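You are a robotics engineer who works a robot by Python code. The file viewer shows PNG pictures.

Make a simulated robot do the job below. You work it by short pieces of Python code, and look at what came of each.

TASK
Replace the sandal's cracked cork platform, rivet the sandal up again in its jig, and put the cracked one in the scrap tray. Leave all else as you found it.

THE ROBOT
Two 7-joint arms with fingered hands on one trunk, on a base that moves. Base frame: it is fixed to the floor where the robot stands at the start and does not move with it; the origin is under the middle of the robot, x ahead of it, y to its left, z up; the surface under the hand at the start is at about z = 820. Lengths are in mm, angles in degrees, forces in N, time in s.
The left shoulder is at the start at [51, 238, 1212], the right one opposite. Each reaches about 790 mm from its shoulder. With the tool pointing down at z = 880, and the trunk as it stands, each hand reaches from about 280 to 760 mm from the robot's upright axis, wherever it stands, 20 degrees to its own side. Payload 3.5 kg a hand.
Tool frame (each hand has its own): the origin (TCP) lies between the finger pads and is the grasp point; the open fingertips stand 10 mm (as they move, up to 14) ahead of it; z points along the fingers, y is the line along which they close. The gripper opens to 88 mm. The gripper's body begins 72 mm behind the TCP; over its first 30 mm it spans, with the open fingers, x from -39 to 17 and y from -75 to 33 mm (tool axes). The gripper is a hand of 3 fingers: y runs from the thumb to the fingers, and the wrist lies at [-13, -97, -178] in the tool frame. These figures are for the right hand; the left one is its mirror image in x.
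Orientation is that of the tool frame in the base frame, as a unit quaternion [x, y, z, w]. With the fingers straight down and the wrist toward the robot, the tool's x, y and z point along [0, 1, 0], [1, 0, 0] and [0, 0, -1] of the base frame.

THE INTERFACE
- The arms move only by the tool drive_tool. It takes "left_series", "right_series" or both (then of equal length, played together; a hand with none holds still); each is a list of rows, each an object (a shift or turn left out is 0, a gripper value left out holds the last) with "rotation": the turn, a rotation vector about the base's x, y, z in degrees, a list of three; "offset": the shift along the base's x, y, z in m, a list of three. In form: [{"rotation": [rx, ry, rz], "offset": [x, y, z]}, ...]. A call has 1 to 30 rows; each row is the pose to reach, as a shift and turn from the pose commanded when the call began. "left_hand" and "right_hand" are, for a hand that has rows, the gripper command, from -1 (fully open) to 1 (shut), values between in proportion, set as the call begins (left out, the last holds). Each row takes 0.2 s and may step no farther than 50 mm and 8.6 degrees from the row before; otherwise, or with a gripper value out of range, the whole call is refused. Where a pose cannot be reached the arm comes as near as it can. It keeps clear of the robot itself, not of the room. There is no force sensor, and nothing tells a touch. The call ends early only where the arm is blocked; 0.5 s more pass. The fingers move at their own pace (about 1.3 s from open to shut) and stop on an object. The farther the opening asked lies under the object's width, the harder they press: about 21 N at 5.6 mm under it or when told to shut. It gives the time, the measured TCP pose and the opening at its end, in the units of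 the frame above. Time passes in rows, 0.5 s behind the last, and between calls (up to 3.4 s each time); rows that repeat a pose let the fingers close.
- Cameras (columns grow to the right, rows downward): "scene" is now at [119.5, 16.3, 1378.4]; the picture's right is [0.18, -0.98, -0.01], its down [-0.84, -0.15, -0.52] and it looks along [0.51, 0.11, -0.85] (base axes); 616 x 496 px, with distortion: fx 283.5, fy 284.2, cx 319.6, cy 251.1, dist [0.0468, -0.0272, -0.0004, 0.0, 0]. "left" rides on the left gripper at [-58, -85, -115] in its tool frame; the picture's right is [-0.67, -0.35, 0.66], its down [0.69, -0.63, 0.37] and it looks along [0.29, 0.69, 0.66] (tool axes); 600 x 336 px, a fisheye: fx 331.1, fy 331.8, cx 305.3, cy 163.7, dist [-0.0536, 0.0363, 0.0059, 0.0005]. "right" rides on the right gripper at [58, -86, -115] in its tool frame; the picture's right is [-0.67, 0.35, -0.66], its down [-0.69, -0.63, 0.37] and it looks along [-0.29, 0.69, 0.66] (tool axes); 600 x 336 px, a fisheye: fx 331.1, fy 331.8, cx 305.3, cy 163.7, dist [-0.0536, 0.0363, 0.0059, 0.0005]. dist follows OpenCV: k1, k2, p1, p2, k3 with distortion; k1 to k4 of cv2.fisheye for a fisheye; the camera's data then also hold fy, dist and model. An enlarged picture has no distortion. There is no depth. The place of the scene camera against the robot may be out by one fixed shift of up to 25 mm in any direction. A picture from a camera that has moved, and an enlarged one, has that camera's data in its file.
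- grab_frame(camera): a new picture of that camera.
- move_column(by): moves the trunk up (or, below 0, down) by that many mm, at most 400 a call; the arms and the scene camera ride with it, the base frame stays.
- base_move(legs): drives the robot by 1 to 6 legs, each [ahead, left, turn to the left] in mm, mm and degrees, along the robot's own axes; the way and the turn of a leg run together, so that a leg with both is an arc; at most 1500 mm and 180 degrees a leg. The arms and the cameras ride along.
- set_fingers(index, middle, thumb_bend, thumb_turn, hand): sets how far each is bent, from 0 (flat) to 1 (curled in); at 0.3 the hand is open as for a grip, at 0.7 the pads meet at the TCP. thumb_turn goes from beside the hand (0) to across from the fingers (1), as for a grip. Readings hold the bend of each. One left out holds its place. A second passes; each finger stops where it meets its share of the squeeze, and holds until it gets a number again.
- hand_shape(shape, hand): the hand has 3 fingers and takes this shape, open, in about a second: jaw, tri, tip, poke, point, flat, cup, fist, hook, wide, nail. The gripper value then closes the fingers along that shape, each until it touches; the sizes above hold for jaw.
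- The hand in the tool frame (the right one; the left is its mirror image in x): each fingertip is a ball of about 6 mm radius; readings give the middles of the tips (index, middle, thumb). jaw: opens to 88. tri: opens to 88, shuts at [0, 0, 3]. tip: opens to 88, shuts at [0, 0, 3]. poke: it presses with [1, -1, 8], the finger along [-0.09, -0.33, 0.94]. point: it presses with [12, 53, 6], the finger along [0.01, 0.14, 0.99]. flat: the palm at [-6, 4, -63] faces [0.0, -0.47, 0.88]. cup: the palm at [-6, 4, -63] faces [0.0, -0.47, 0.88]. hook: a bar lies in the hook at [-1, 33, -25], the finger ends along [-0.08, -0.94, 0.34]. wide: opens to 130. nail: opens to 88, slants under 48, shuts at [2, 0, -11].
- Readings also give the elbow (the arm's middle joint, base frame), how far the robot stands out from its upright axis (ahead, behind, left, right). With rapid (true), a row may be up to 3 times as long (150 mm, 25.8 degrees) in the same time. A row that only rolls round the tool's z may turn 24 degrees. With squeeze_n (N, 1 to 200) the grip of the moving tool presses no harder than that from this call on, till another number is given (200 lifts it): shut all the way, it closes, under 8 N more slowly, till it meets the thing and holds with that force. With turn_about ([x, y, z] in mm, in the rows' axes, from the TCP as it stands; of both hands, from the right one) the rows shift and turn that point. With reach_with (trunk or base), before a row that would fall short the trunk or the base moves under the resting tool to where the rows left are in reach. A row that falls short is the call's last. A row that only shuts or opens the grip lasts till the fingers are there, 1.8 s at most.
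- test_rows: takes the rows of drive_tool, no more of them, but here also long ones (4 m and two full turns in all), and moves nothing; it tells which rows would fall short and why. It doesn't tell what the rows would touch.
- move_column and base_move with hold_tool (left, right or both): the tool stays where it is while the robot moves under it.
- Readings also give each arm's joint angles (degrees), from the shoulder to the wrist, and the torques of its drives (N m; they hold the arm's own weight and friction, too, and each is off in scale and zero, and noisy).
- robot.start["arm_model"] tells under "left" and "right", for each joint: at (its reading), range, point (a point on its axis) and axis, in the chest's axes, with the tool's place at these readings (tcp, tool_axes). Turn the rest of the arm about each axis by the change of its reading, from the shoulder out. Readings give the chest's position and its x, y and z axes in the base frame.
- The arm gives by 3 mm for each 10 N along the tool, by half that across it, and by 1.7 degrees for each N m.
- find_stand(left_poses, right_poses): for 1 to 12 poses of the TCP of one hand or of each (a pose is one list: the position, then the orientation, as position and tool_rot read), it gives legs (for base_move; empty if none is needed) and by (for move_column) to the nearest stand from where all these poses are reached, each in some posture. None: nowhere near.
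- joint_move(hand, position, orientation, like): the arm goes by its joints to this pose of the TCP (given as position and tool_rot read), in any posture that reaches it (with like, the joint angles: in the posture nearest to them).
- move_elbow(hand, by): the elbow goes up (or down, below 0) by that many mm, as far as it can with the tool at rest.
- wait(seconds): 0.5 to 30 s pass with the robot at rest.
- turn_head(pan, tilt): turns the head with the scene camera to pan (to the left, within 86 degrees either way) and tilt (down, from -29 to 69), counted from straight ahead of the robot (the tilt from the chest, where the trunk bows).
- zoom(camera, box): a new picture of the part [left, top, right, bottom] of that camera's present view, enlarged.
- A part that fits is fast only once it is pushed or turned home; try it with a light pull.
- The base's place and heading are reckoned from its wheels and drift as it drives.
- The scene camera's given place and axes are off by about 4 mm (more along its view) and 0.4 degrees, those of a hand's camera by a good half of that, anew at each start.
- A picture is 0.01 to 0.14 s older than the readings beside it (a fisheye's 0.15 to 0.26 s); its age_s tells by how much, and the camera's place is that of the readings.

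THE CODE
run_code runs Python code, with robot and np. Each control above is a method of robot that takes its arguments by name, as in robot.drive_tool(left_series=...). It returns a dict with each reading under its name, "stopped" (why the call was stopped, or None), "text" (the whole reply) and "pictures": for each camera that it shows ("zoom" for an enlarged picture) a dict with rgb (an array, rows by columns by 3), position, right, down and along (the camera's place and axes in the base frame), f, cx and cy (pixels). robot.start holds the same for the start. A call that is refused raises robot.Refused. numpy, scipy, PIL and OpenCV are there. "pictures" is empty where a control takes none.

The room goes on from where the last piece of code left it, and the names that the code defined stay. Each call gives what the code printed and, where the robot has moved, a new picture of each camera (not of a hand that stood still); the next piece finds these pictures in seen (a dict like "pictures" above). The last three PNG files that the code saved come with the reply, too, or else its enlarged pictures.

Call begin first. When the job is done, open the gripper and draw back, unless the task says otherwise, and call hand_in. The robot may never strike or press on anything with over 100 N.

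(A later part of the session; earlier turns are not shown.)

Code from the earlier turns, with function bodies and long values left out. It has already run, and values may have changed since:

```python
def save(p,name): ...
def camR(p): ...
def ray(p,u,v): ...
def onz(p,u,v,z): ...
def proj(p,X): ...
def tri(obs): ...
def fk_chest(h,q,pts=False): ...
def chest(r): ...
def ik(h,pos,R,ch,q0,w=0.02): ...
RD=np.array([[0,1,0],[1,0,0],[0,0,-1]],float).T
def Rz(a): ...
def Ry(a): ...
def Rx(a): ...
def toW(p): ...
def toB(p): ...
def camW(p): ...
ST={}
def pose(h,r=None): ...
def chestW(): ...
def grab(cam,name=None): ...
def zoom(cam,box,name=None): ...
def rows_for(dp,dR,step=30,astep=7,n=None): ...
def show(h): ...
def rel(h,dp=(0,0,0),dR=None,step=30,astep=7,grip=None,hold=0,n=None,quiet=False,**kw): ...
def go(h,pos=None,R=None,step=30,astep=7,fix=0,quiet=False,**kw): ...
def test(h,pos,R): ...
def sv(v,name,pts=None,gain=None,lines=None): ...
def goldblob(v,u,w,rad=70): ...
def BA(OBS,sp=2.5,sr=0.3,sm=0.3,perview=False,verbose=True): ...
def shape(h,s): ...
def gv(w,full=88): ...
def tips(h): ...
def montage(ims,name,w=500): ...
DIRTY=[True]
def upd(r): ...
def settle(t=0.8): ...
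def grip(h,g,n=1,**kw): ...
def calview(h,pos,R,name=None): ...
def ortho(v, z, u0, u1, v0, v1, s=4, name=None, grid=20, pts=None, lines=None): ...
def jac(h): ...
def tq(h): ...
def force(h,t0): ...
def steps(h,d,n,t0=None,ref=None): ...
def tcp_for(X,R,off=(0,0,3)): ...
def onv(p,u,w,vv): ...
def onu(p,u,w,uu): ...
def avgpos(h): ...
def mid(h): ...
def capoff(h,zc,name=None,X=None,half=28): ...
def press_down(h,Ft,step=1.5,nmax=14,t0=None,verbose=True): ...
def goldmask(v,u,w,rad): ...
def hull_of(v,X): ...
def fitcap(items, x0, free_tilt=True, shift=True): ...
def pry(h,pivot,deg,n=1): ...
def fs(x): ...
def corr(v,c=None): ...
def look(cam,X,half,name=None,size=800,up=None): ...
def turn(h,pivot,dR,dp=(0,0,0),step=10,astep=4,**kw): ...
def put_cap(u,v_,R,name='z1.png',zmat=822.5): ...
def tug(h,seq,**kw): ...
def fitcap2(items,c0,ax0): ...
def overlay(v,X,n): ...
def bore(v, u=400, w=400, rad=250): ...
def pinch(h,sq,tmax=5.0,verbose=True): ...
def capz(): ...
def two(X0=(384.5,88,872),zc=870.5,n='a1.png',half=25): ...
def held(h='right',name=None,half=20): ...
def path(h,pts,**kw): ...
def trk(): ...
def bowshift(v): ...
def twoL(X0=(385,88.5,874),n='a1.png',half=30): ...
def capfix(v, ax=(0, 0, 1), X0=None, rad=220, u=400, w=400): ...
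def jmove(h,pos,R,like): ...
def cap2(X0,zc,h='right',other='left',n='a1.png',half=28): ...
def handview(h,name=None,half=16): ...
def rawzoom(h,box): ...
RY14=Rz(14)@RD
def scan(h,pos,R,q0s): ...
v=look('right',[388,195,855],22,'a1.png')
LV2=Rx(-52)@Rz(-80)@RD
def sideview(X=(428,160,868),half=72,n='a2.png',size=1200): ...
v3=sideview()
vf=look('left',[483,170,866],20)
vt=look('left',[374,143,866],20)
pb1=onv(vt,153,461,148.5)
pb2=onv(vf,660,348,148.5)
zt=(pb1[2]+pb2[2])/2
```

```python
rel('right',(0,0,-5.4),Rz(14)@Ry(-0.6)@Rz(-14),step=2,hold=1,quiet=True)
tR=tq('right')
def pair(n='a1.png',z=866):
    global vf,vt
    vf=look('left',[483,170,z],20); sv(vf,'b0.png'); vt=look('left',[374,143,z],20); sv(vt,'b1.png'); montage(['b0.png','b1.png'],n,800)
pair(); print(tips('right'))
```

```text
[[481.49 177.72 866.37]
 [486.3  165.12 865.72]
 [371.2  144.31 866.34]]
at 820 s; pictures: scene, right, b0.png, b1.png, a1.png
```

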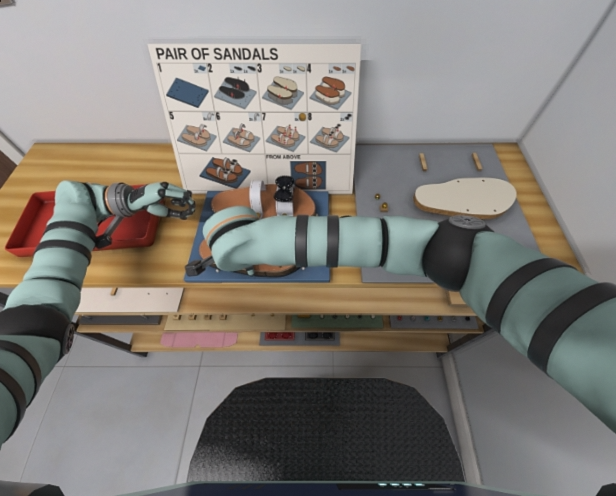

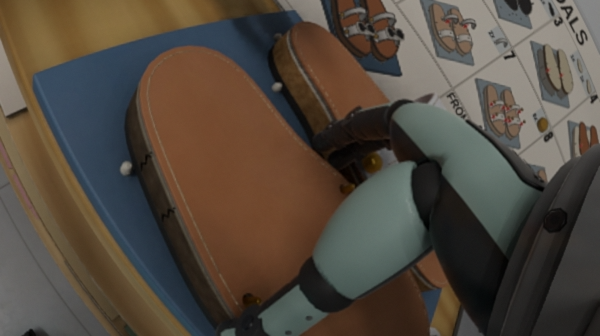

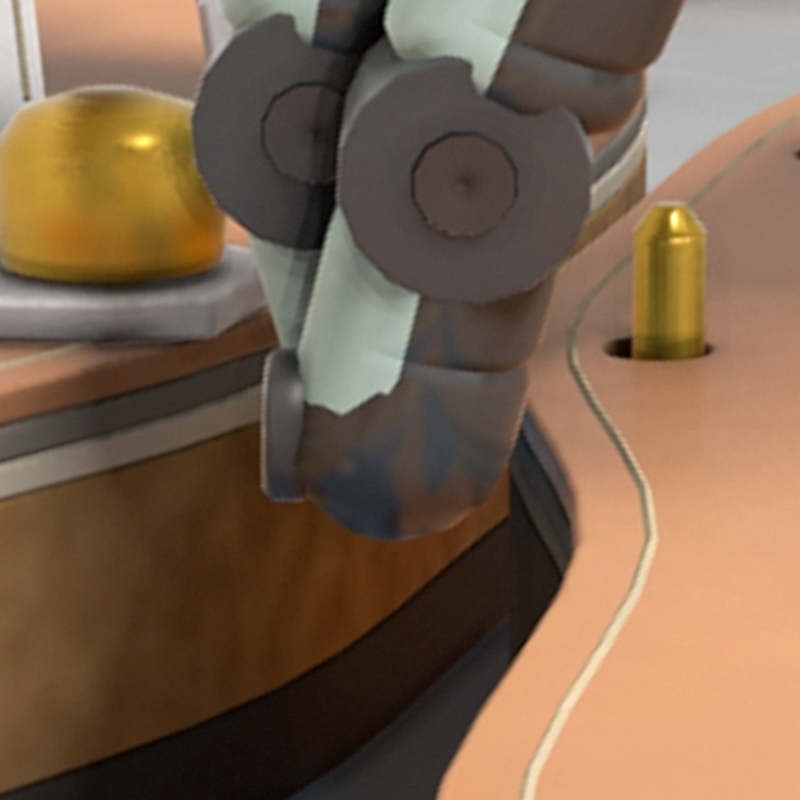

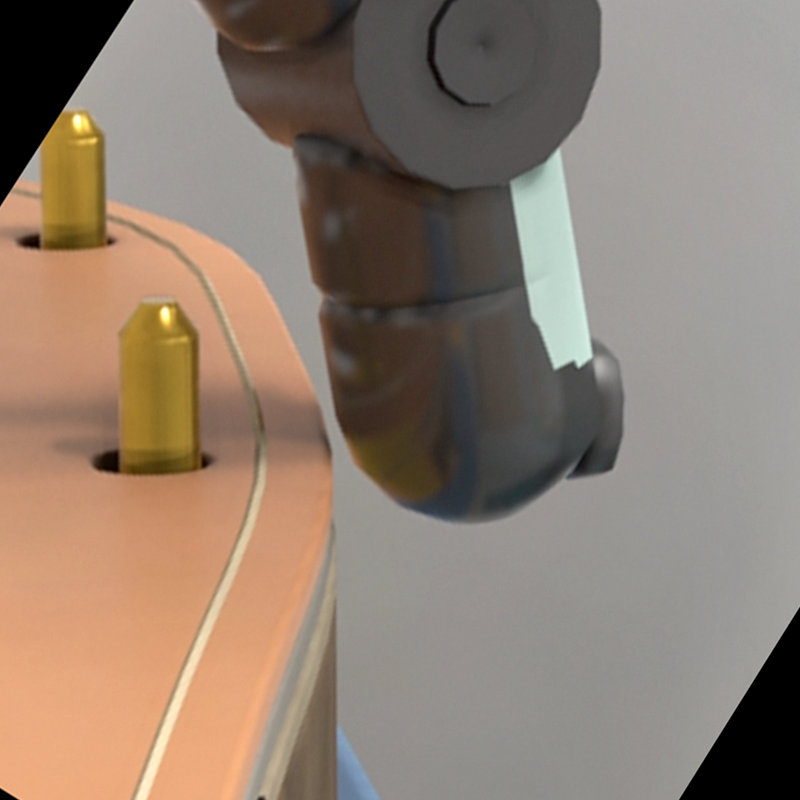

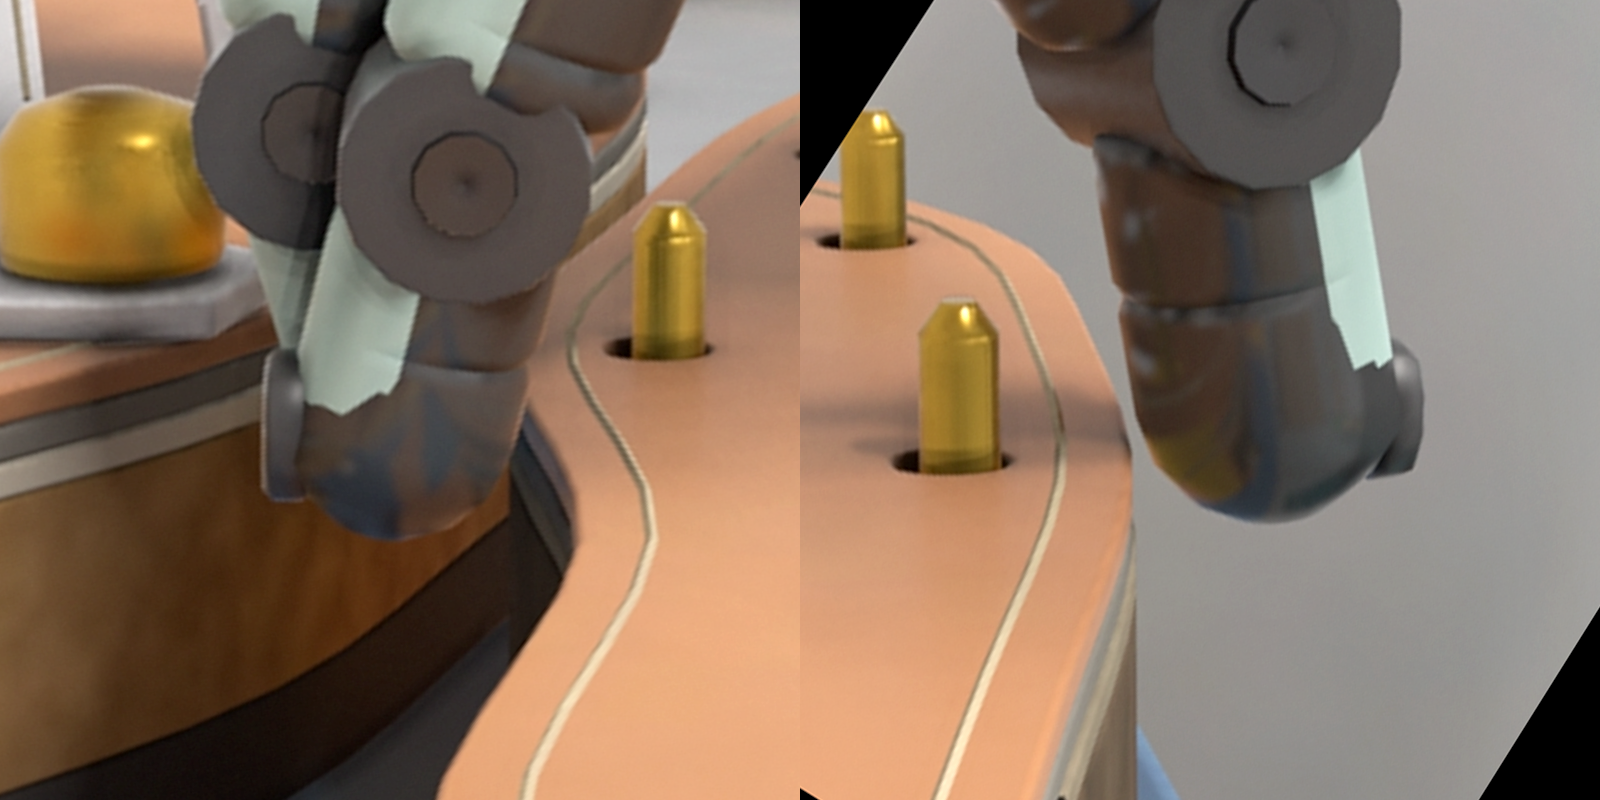

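```python
rel('right',(0,0,-0.8),hold=1,quiet=True)
def closew(h,sq,tmax=4):
    rel(h,grip=1,squeeze_n=sq,quiet=True); ws=[ST[h+'_gripper_width']]
    for i in range(int(tmax/0.5)):
        upd(robot.wait(seconds=0.5)); ws.append(ST[h+'_gripper_width'])
        if abs(ws[-1]-ws[-2])<0.6: break
    DIRTY[0]=False; print('close',ws,ST[h+'_fingertips'])
closew('right',3); print(force('right',tR))
pair('a1.png')
rel('right',(0,0,4.5),step=1.5,quiet=True); print(force('right',tR),ST['right_gripper_width'],ST['right_fingertips']); DIRTY[0]=False
v3=look('left',[430,200,862],75,'a2.png',size=1100)
v=look('right',[410,170,862],70,'a3.png')
```

```text
close [95.3, 95.3] [[4.6, 52.8, 1.0], [-8.9, 55.5, 1.1], [1.1, -56.0, -2.2]]
[0.95 0.3  2.91]
[ 0.55  0.76 -0.46] 95.0 [[5.3, 51.1, 0.8], [-8.9, 55.5, 1.1], [0.5, -55.6, -0.6]]
at 823 s; pictures: scene, right, a1.png, a2.png, a3.png
```

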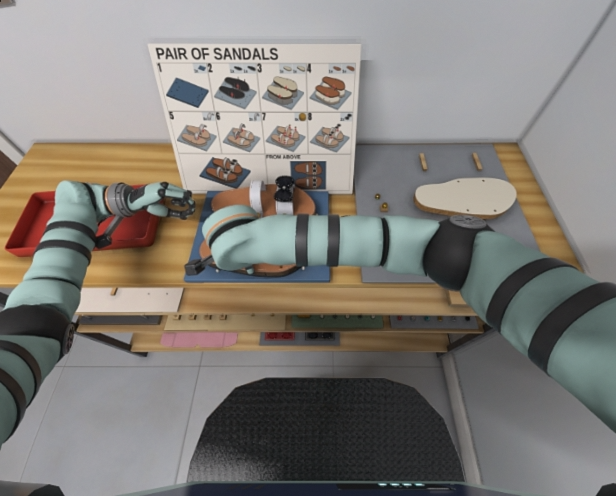

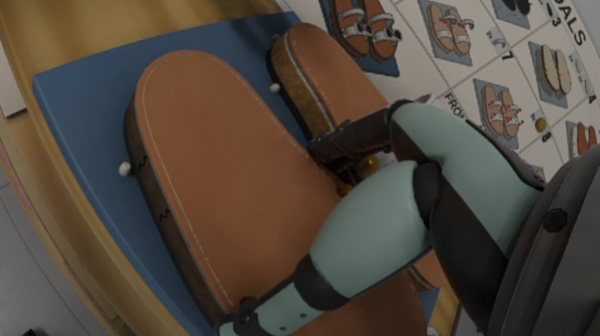

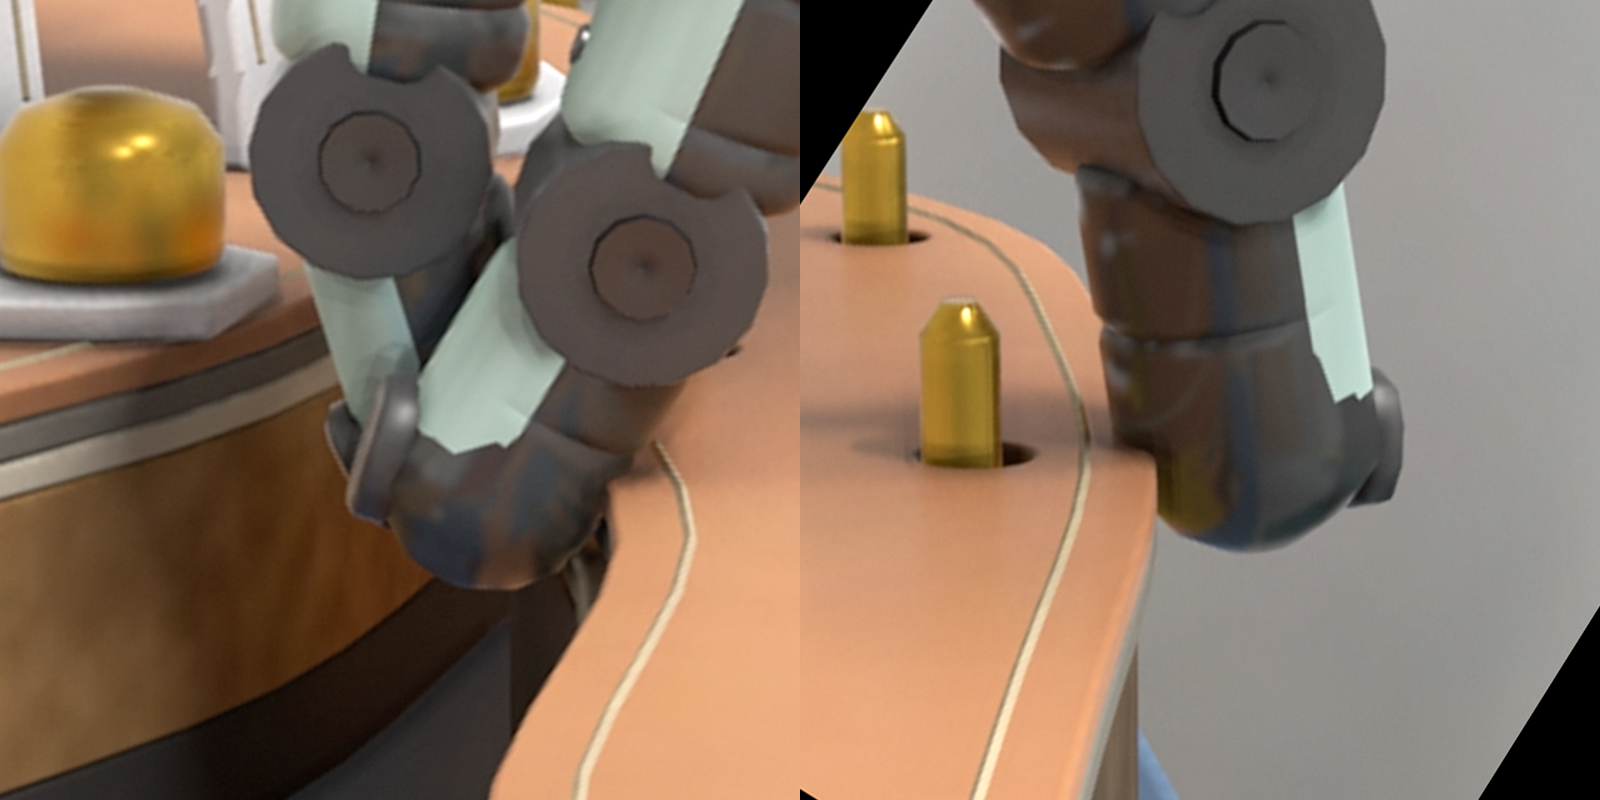

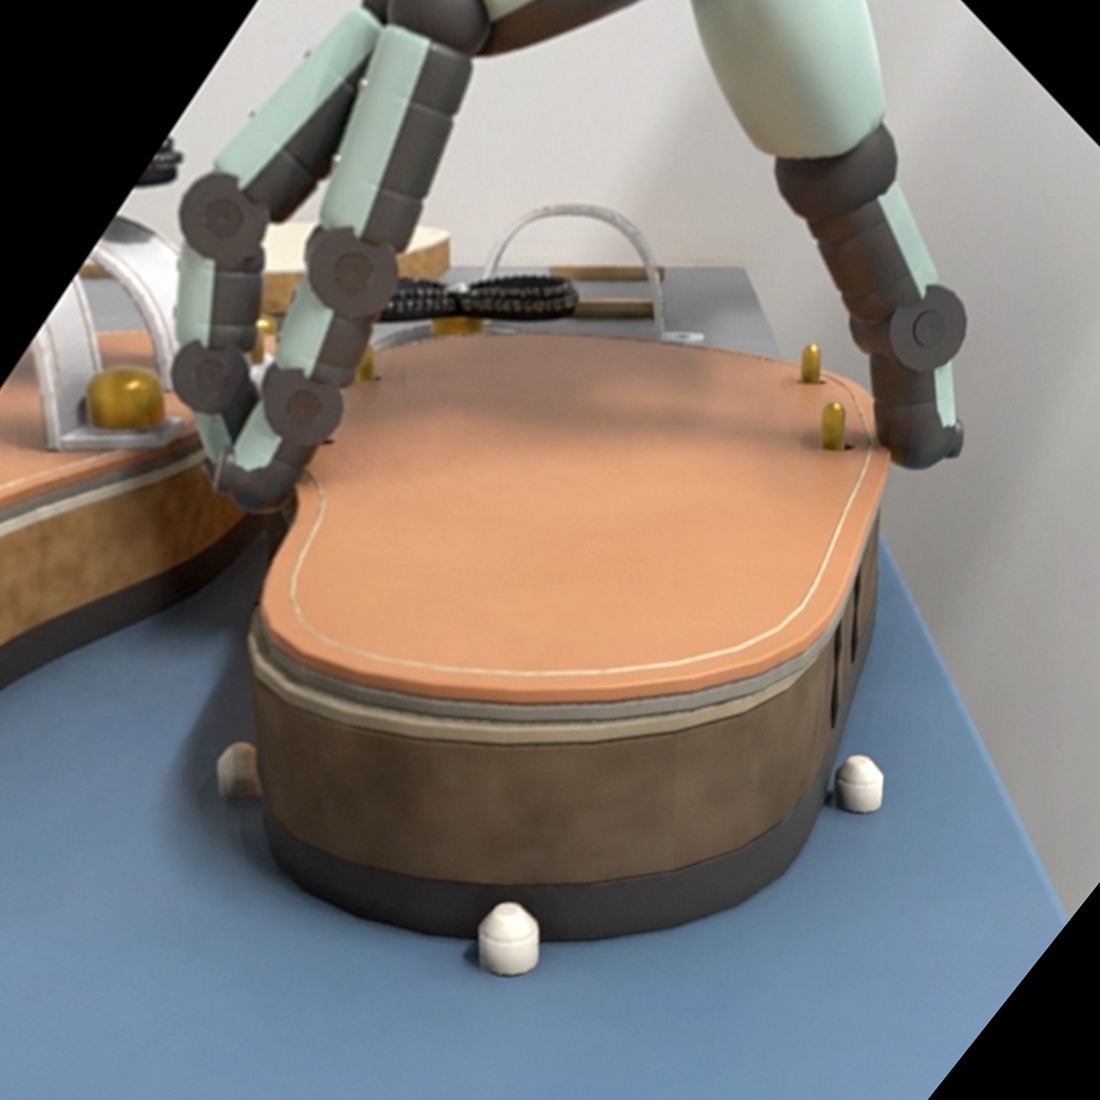

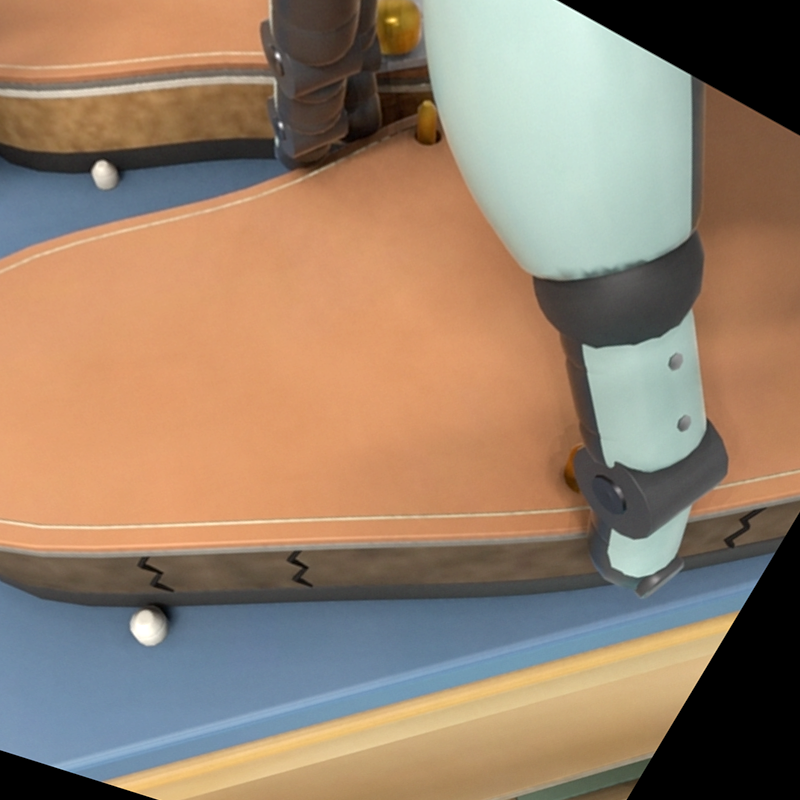

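```python
grip('right',gv(106,130),squeeze_n=20)
rel('right',(0,0,20),step=7,quiet=True)
RY8=Rz(8)@RD
go('right',(427,190,885),RY8,step=15)
shape('right','jaw'); grip('right',gv(81))
v3=look('left',[430,190,885],75,'a2.png',size=1000)
vh=look('left',[432,257,850],25,'a1.png')
print(tips('right'))
```

```text
grip -0.631 w 100.3 [0.24, 0.24, 0.02, 0.99] [[5.0, 56.4, 0.2], [-9.1, 58.5, -1.9], [-0.8, -60.7, -2.6]] [427.3 159.5 867.5]
right pos [426.9 189.5 884.4] rot [-0.4  0.   8.3] w 100.3 elbow [ 300. -126. 1083.] q [71.8, -5.1, -73.2, 72.9, 56.3, -101.4, 114.2] chestz 1207.5 stopped None
jaw 80.0 [0.31, 0.3, 0.36, 0.98] [[4.8, 50.4, 1.9], [-8.1, 49.6, 2.9], [-0.3, -49.5, 1.9]]
grip -0.841 w 79.9 [0.33, 0.33, 0.33, 0.97] [[4.4, 46.9, 2.9], [-8.8, 47.2, 3.3], [0.5, -48.3, 1.8]] [427.  189.3 884.4]
[[472.76 200.64 881.5 ]
 [475.02 187.63 881.18]
 [379.19 182.65 882.57]]
at 830 s; pictures: scene, right, a2.png, a1.png
```

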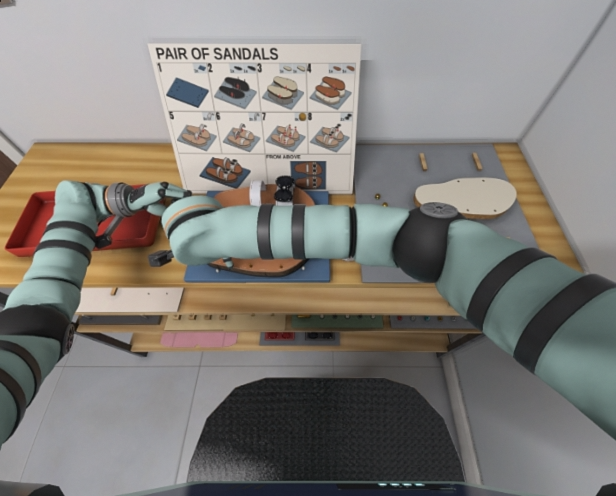

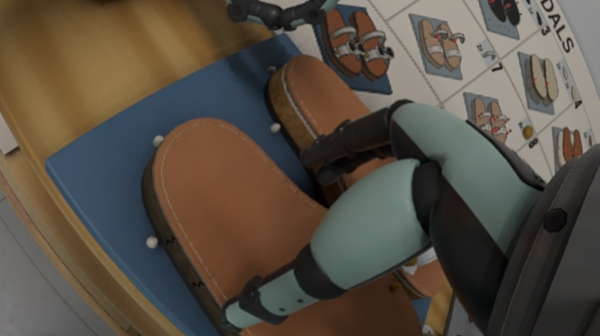

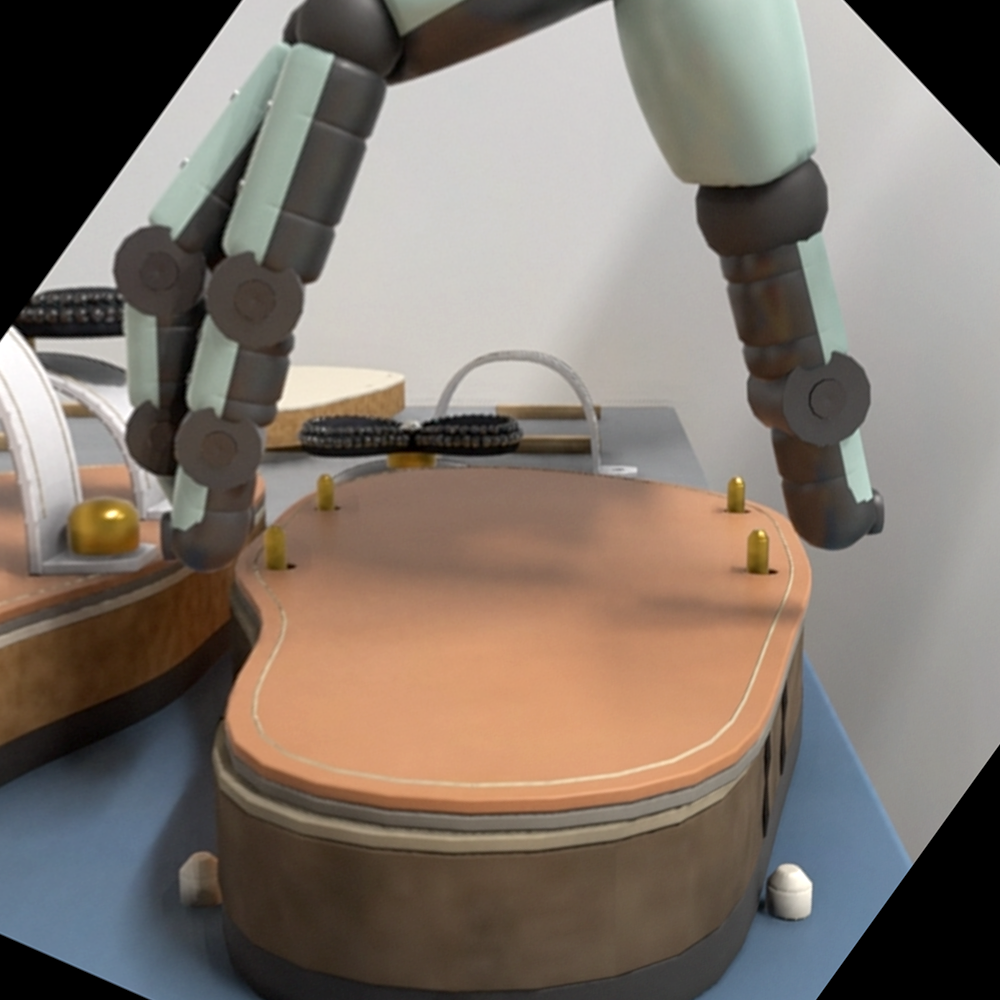

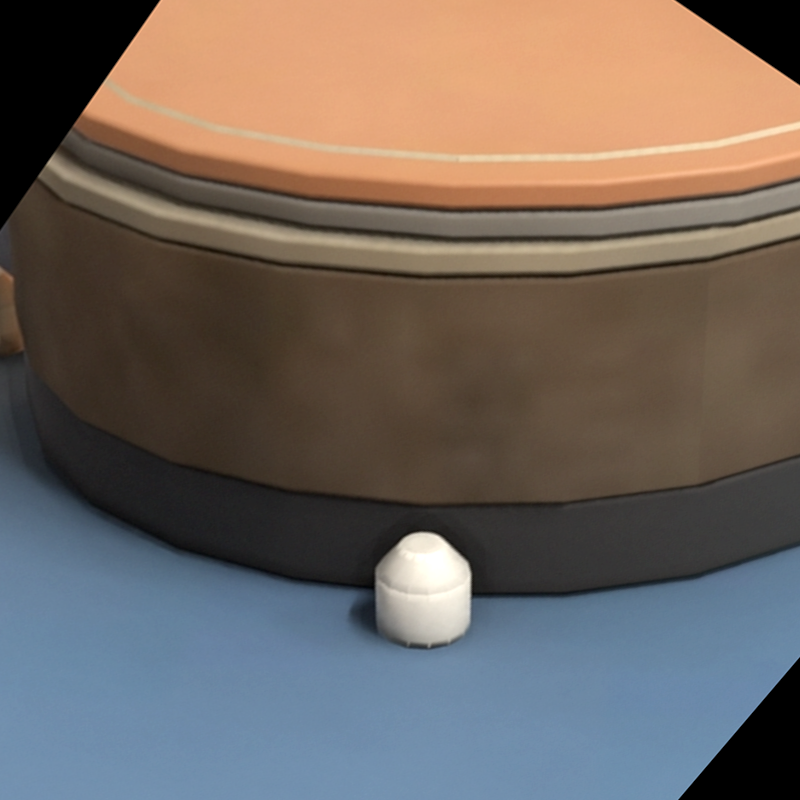

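```python
print([onv(vh,500,y,257.5)[2].round(1) for y in (186,207,238,274,503,594)])
shape('right','wide'); grip('right',gv(92,130))
go('right',(426.5,191,870),RY8,step=8,quiet=True)
go('right',(426.5,191,856.5),RY8,step=4,fix=1)
print(tips('right'))
v3=look('left',[430,190,860],70,'a2.png',size=1000)
v=look('right',[425,195,858],70,'a1.png')
```

```text
[np.float64(864.8), np.float64(863.5), np.float64(861.5), np.float64(859.1), np.float64(843.2), np.float64(836.5)]
wide 127.7 [0.15, 0.16, 0.0, 1.0] [[5.0, 67.7, -12.4], [-9.1, 68.9, -10.4], [0.0, -70.1, -12.3]]
grip -0.415 w 91.5 [0.29, 0.29, 0.36, 0.97] [[5.4, 51.4, 1.1], [-9.0, 51.4, 3.6], [-0.5, -51.7, -0.1]] [427.  189.3 884.4]
right pos [425.8 191.  854.2] rot [-0.2 -0.4  8.4] w 91.5 elbow [ 307. -114. 1108.] q [78.9, -5.0, -86.1, 69.5, 60.5, -90.4, 119.7] chestz 1206.8 stopped None
[[475.92 203.72 854.27]
 [478.03 189.66 851.02]
 [374.78 182.93 853.91]]
at 837 s; pictures: scene, right, a2.png, a1.png
```

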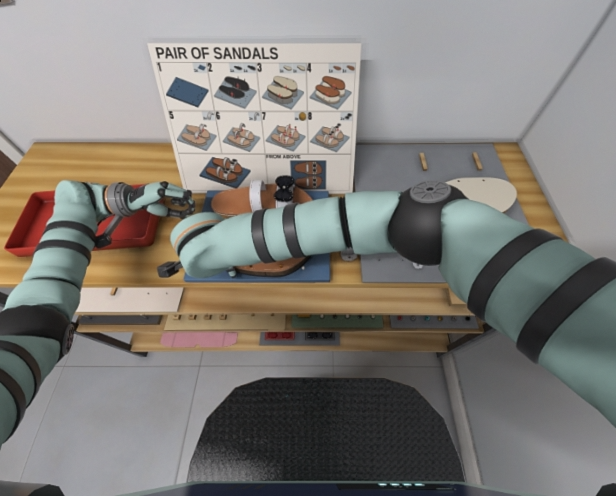

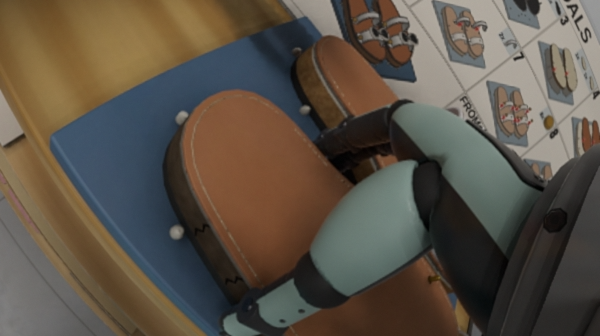

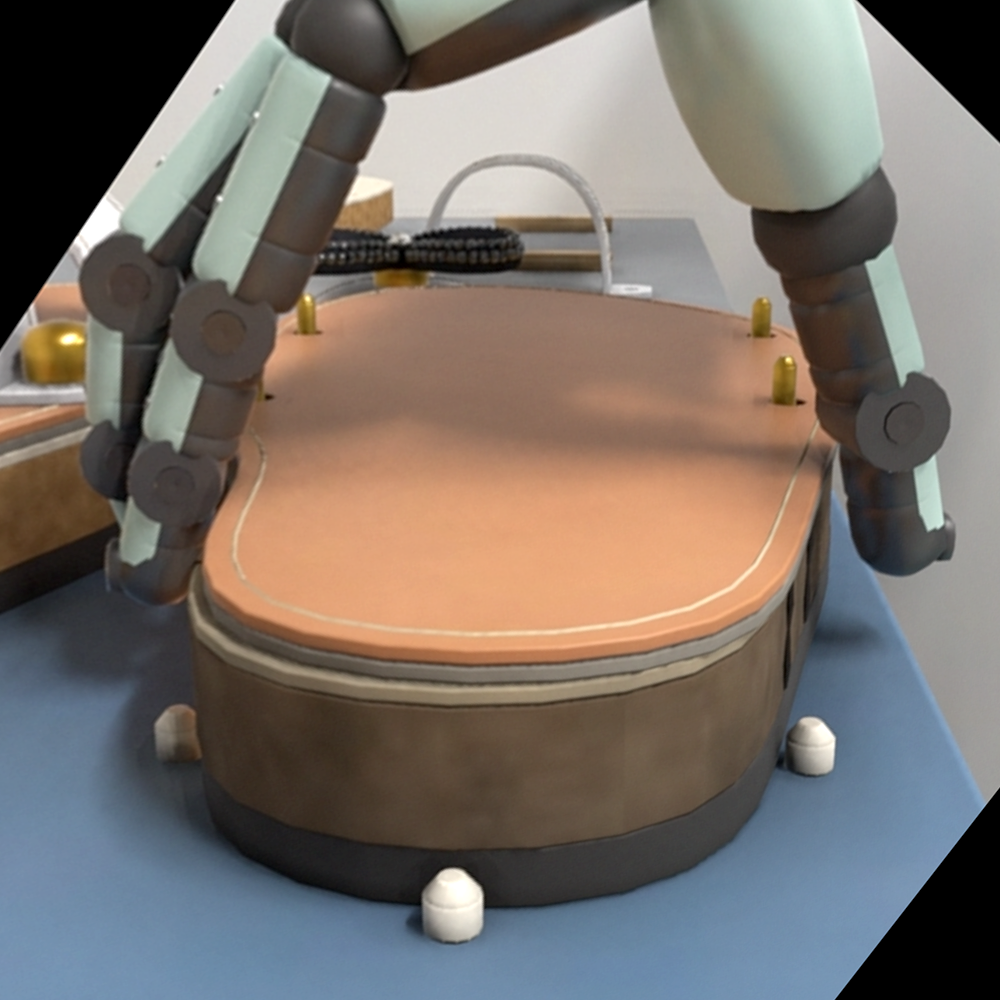

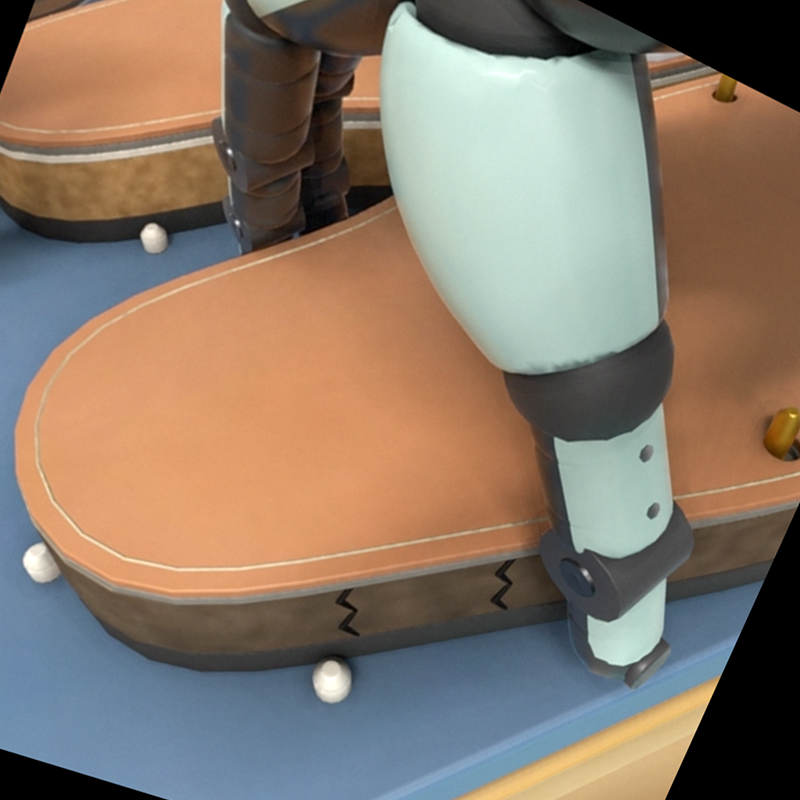

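```python
rel('right',(0.5,0,3.0),hold=1,quiet=True); tR=tq('right')
closew('right',12); print(force('right',tR),ST['right_bend'])
v3=look('left',[430,190,860],70,'b0.png',size=900)
rel('right',(0,0,6),step=1.5,quiet=True); print(force('right',tR),ST['right_gripper_width'],ST['right_fingertips']); DIRTY[0]=False
v3=look('left',[430,190,860],70,'b1.png',size=900); montage(['b0.png','b1.png'],'a2.png',850)
v=look('scene',[420,140,858],130,'a1.png',size=1000)
```

```text
close [83.2, 80.2, 80.2] [[5.4, 48.9, 2.9], [-8.6, 45.5, 2.6], [0.9, -46.5, 3.2]]
[1.2  1.29 2.09] [0.32, 0.34, 0.33, 0.97]
[ 0.55  2.08 -2.36] 79.6 [[4.7, 46.8, 3.0], [-9.5, 45.3, 3.1], [0.9, -46.5, 3.2]]
at 840 s; pictures: scene, right, b1.png, a2.png, a1.png
```

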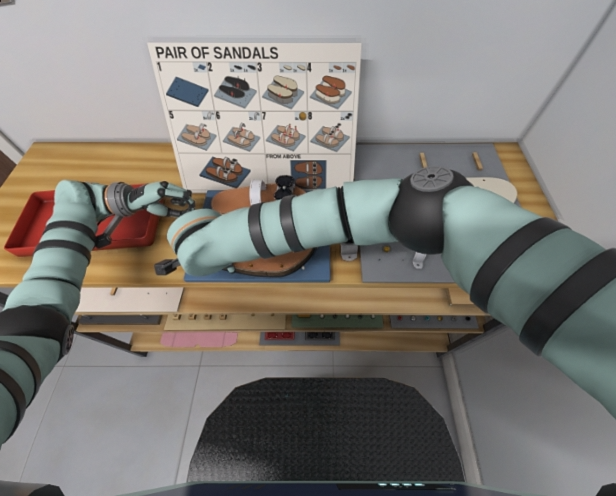

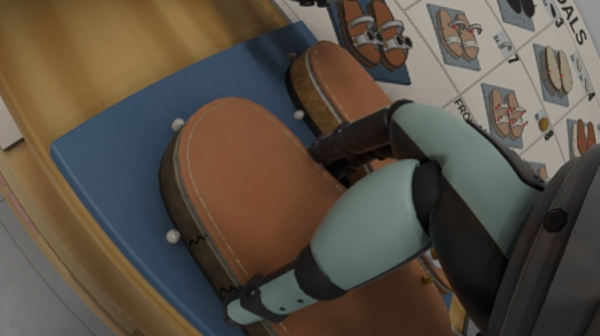

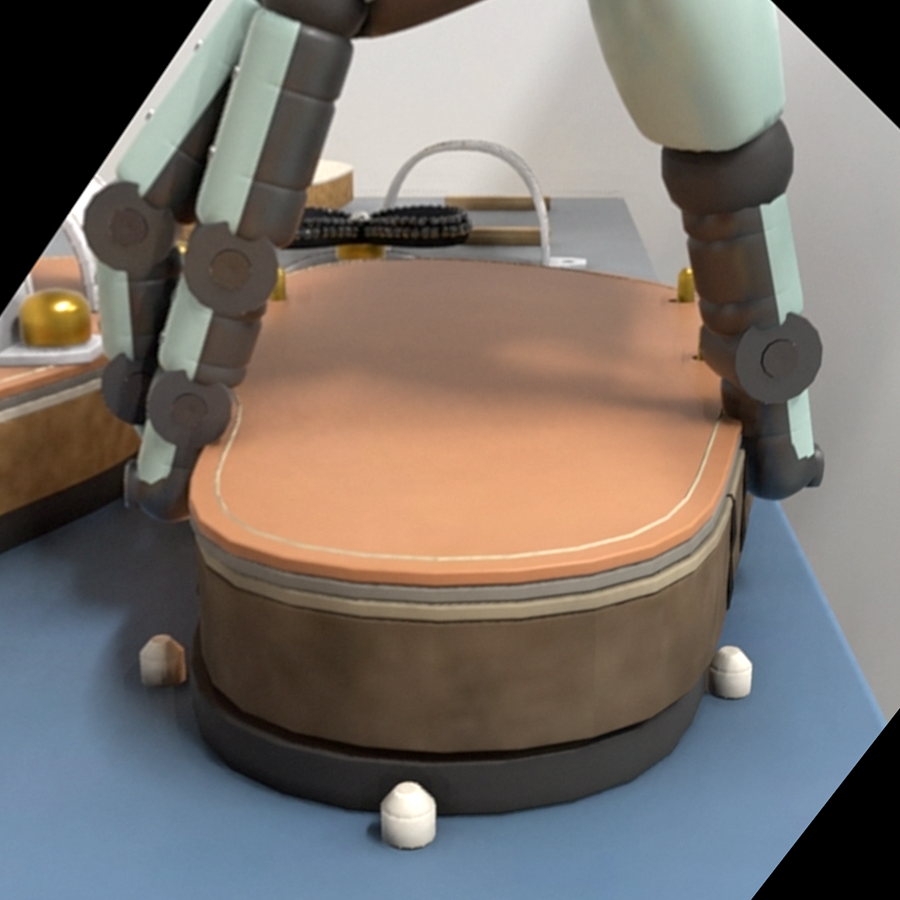

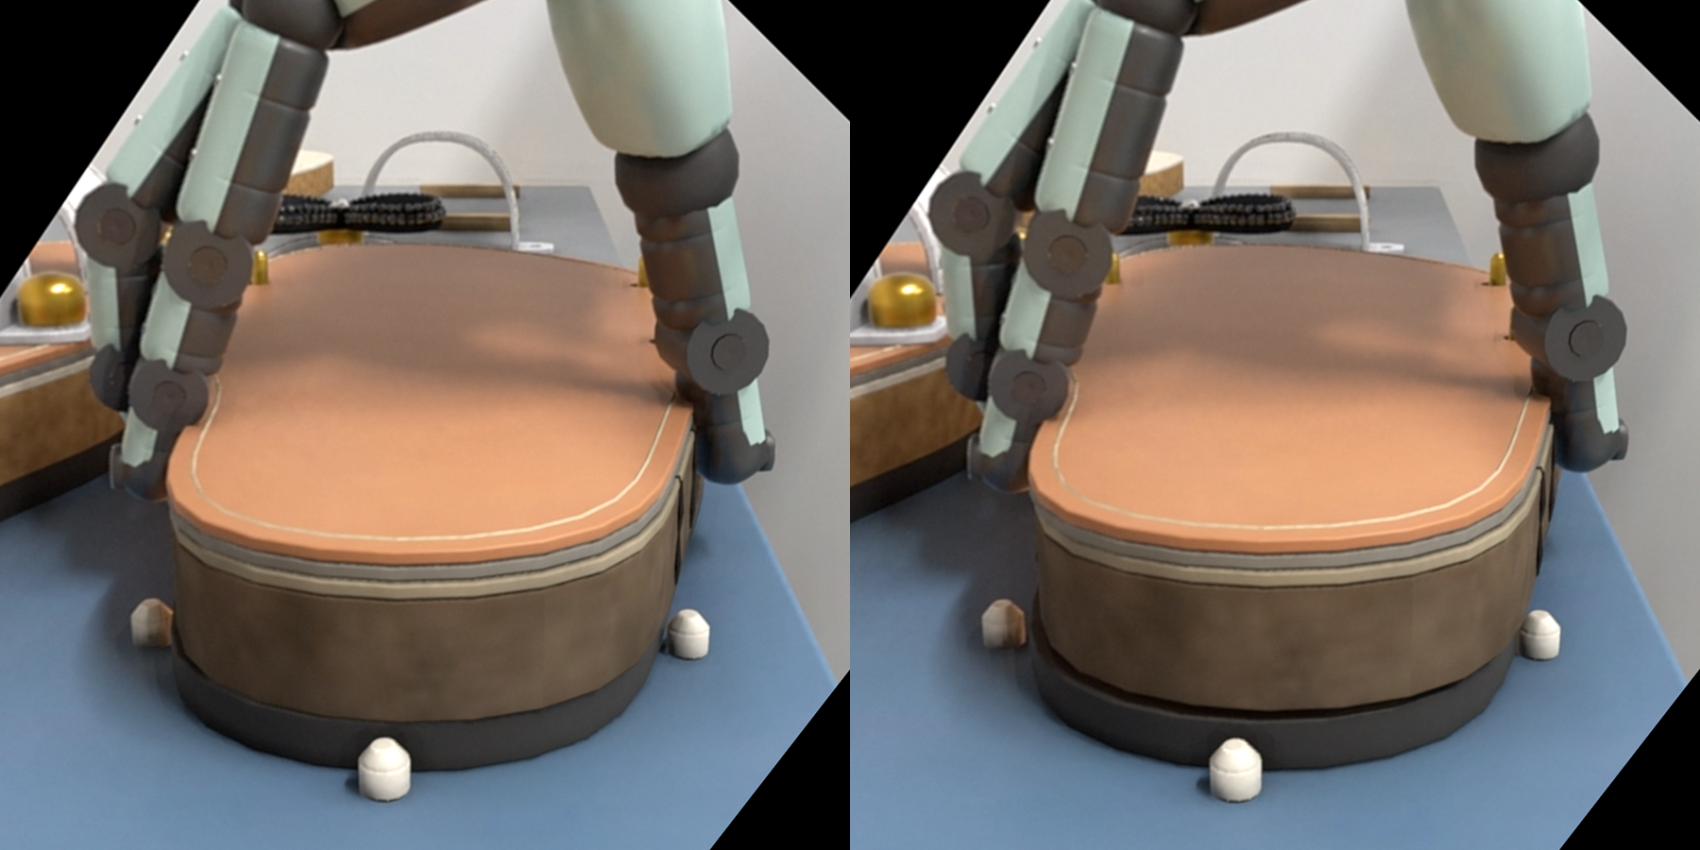

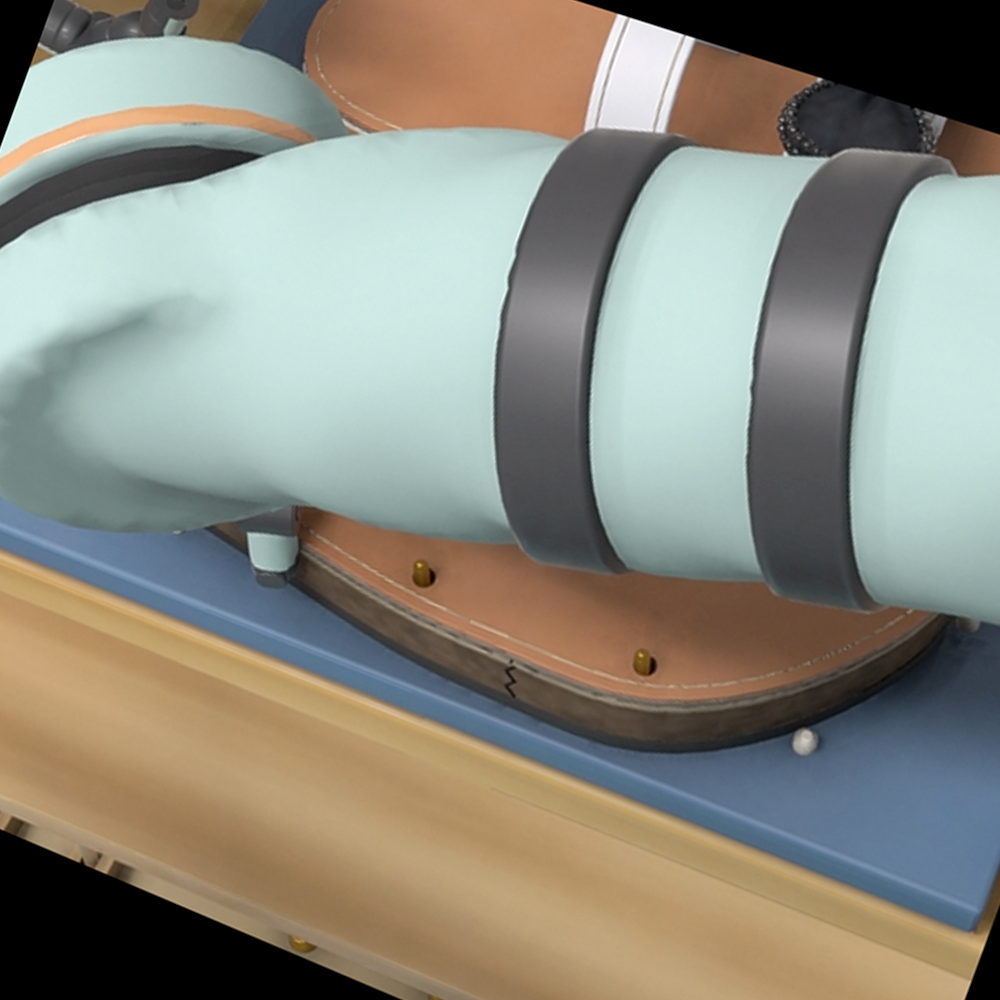

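```python
p0=pose('right')[0]; print(p0)
rel('right',(0.7,0,6),step=1.5,quiet=True); print(pose('right')[0],force('right',tR),ST['right_gripper_width'],ST['right_fingertips']); DIRTY[0]=False
v3=look('left',[430,190,860],70,'a2.png',size=900)
v=look('scene',[400,110,858],110,'a1.png',size=1000)
```

```text
[426.89 192.18 863.2 ]
[426.42 191.46 870.2 ] [-0.54  1.24 -1.15] 79.3 [[4.7, 46.8, 3.0], [-9.0, 44.5, 2.7], [0.9, -46.5, 3.2]]
at 842 s; pictures: scene, right, a2.png, a1.png
```

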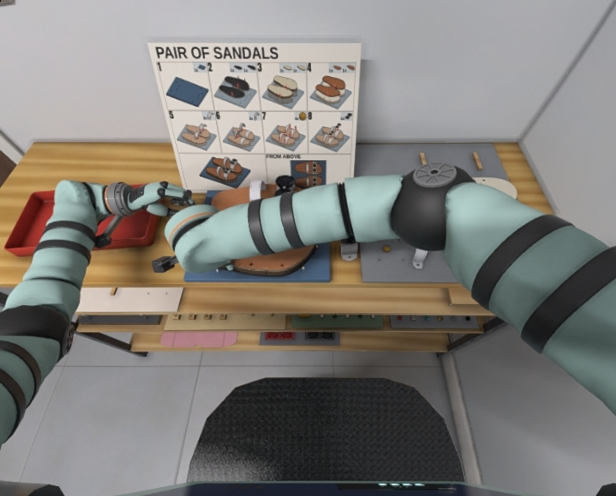

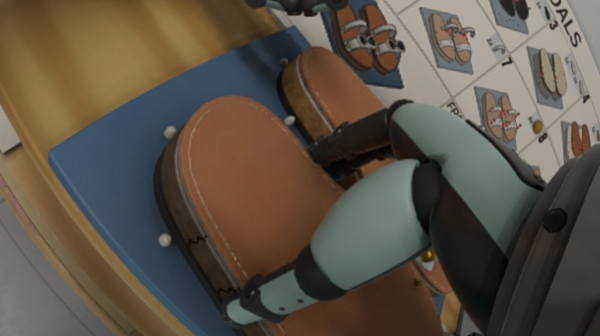

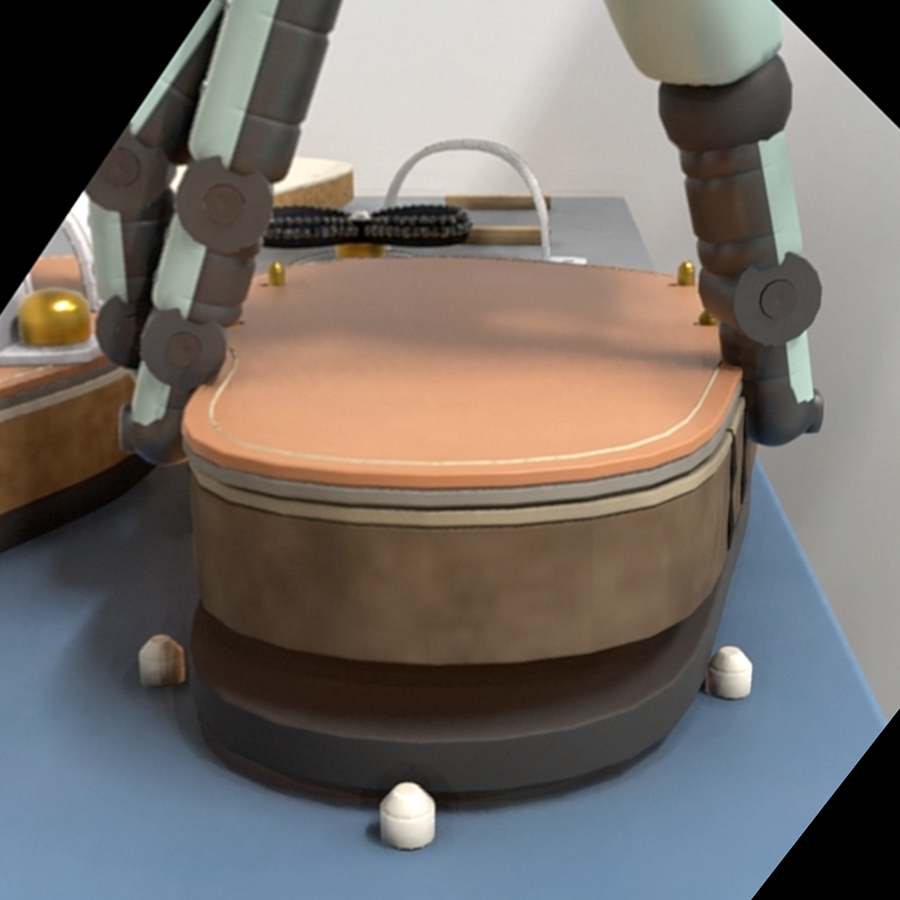

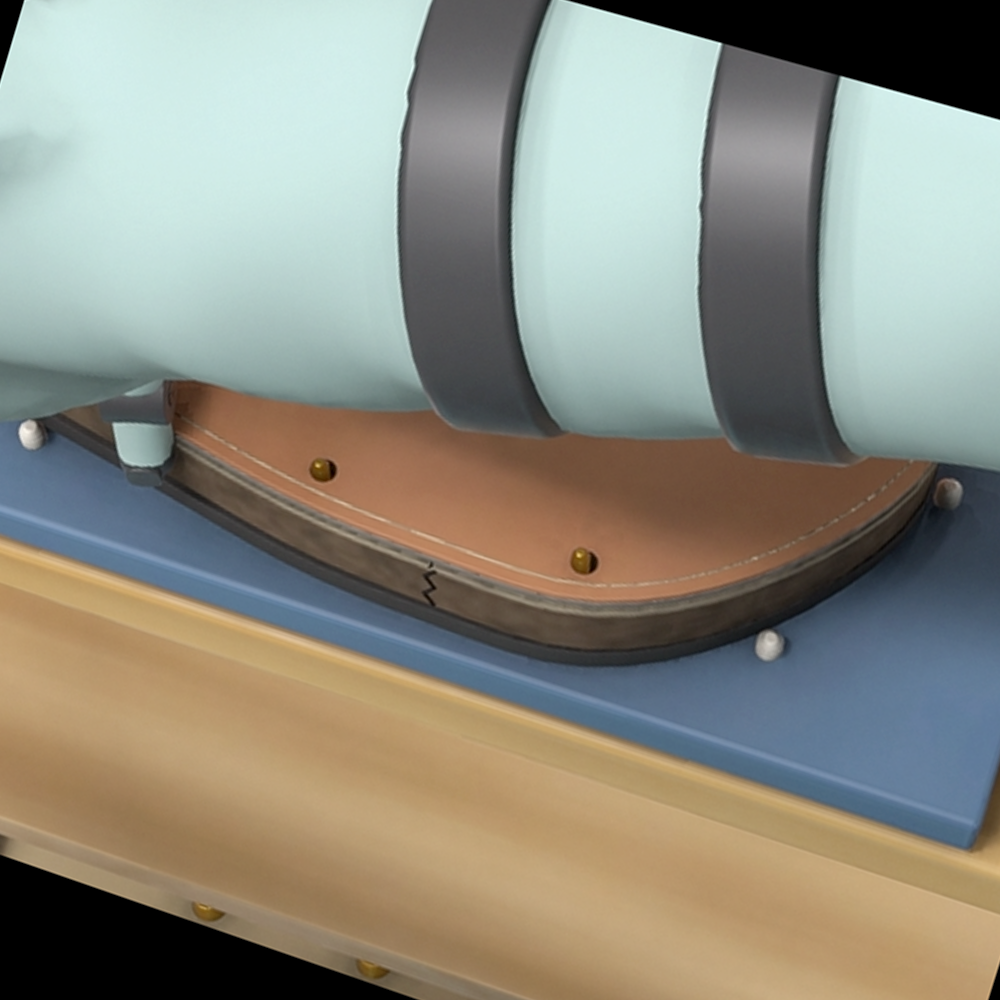

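```python
turn('right',pose('right')[0]+[0,0,-3],Rx(-3),astep=1,squeeze_n=16); print(force('right',tR),ST['right_gripper_width'],ST['right_fingertips']); DIRTY[0]=False
v3=look('left',[430,190,860],70,'a2.png',size=900)
v=look('scene',[400,110,858],110,'a1.png',size=1000)
```

```text
right pos [425.9 191.8 870.1] rot [-2.8 -0.   8. ] w 78.0 elbow [ 315. -105. 1127.] q [83.5, -5.6, -87.2, 69.0, 66.9, -92.8, 120.5] chestz 1206.4 stopped None
[-0.12  2.23 -2.5 ] 78.0 [[5.1, 45.3, 4.7], [-8.9, 43.0, 3.9], [-0.1, -44.9, 2.7]]
at 844 s; pictures: scene, a2.png, a1.png
```

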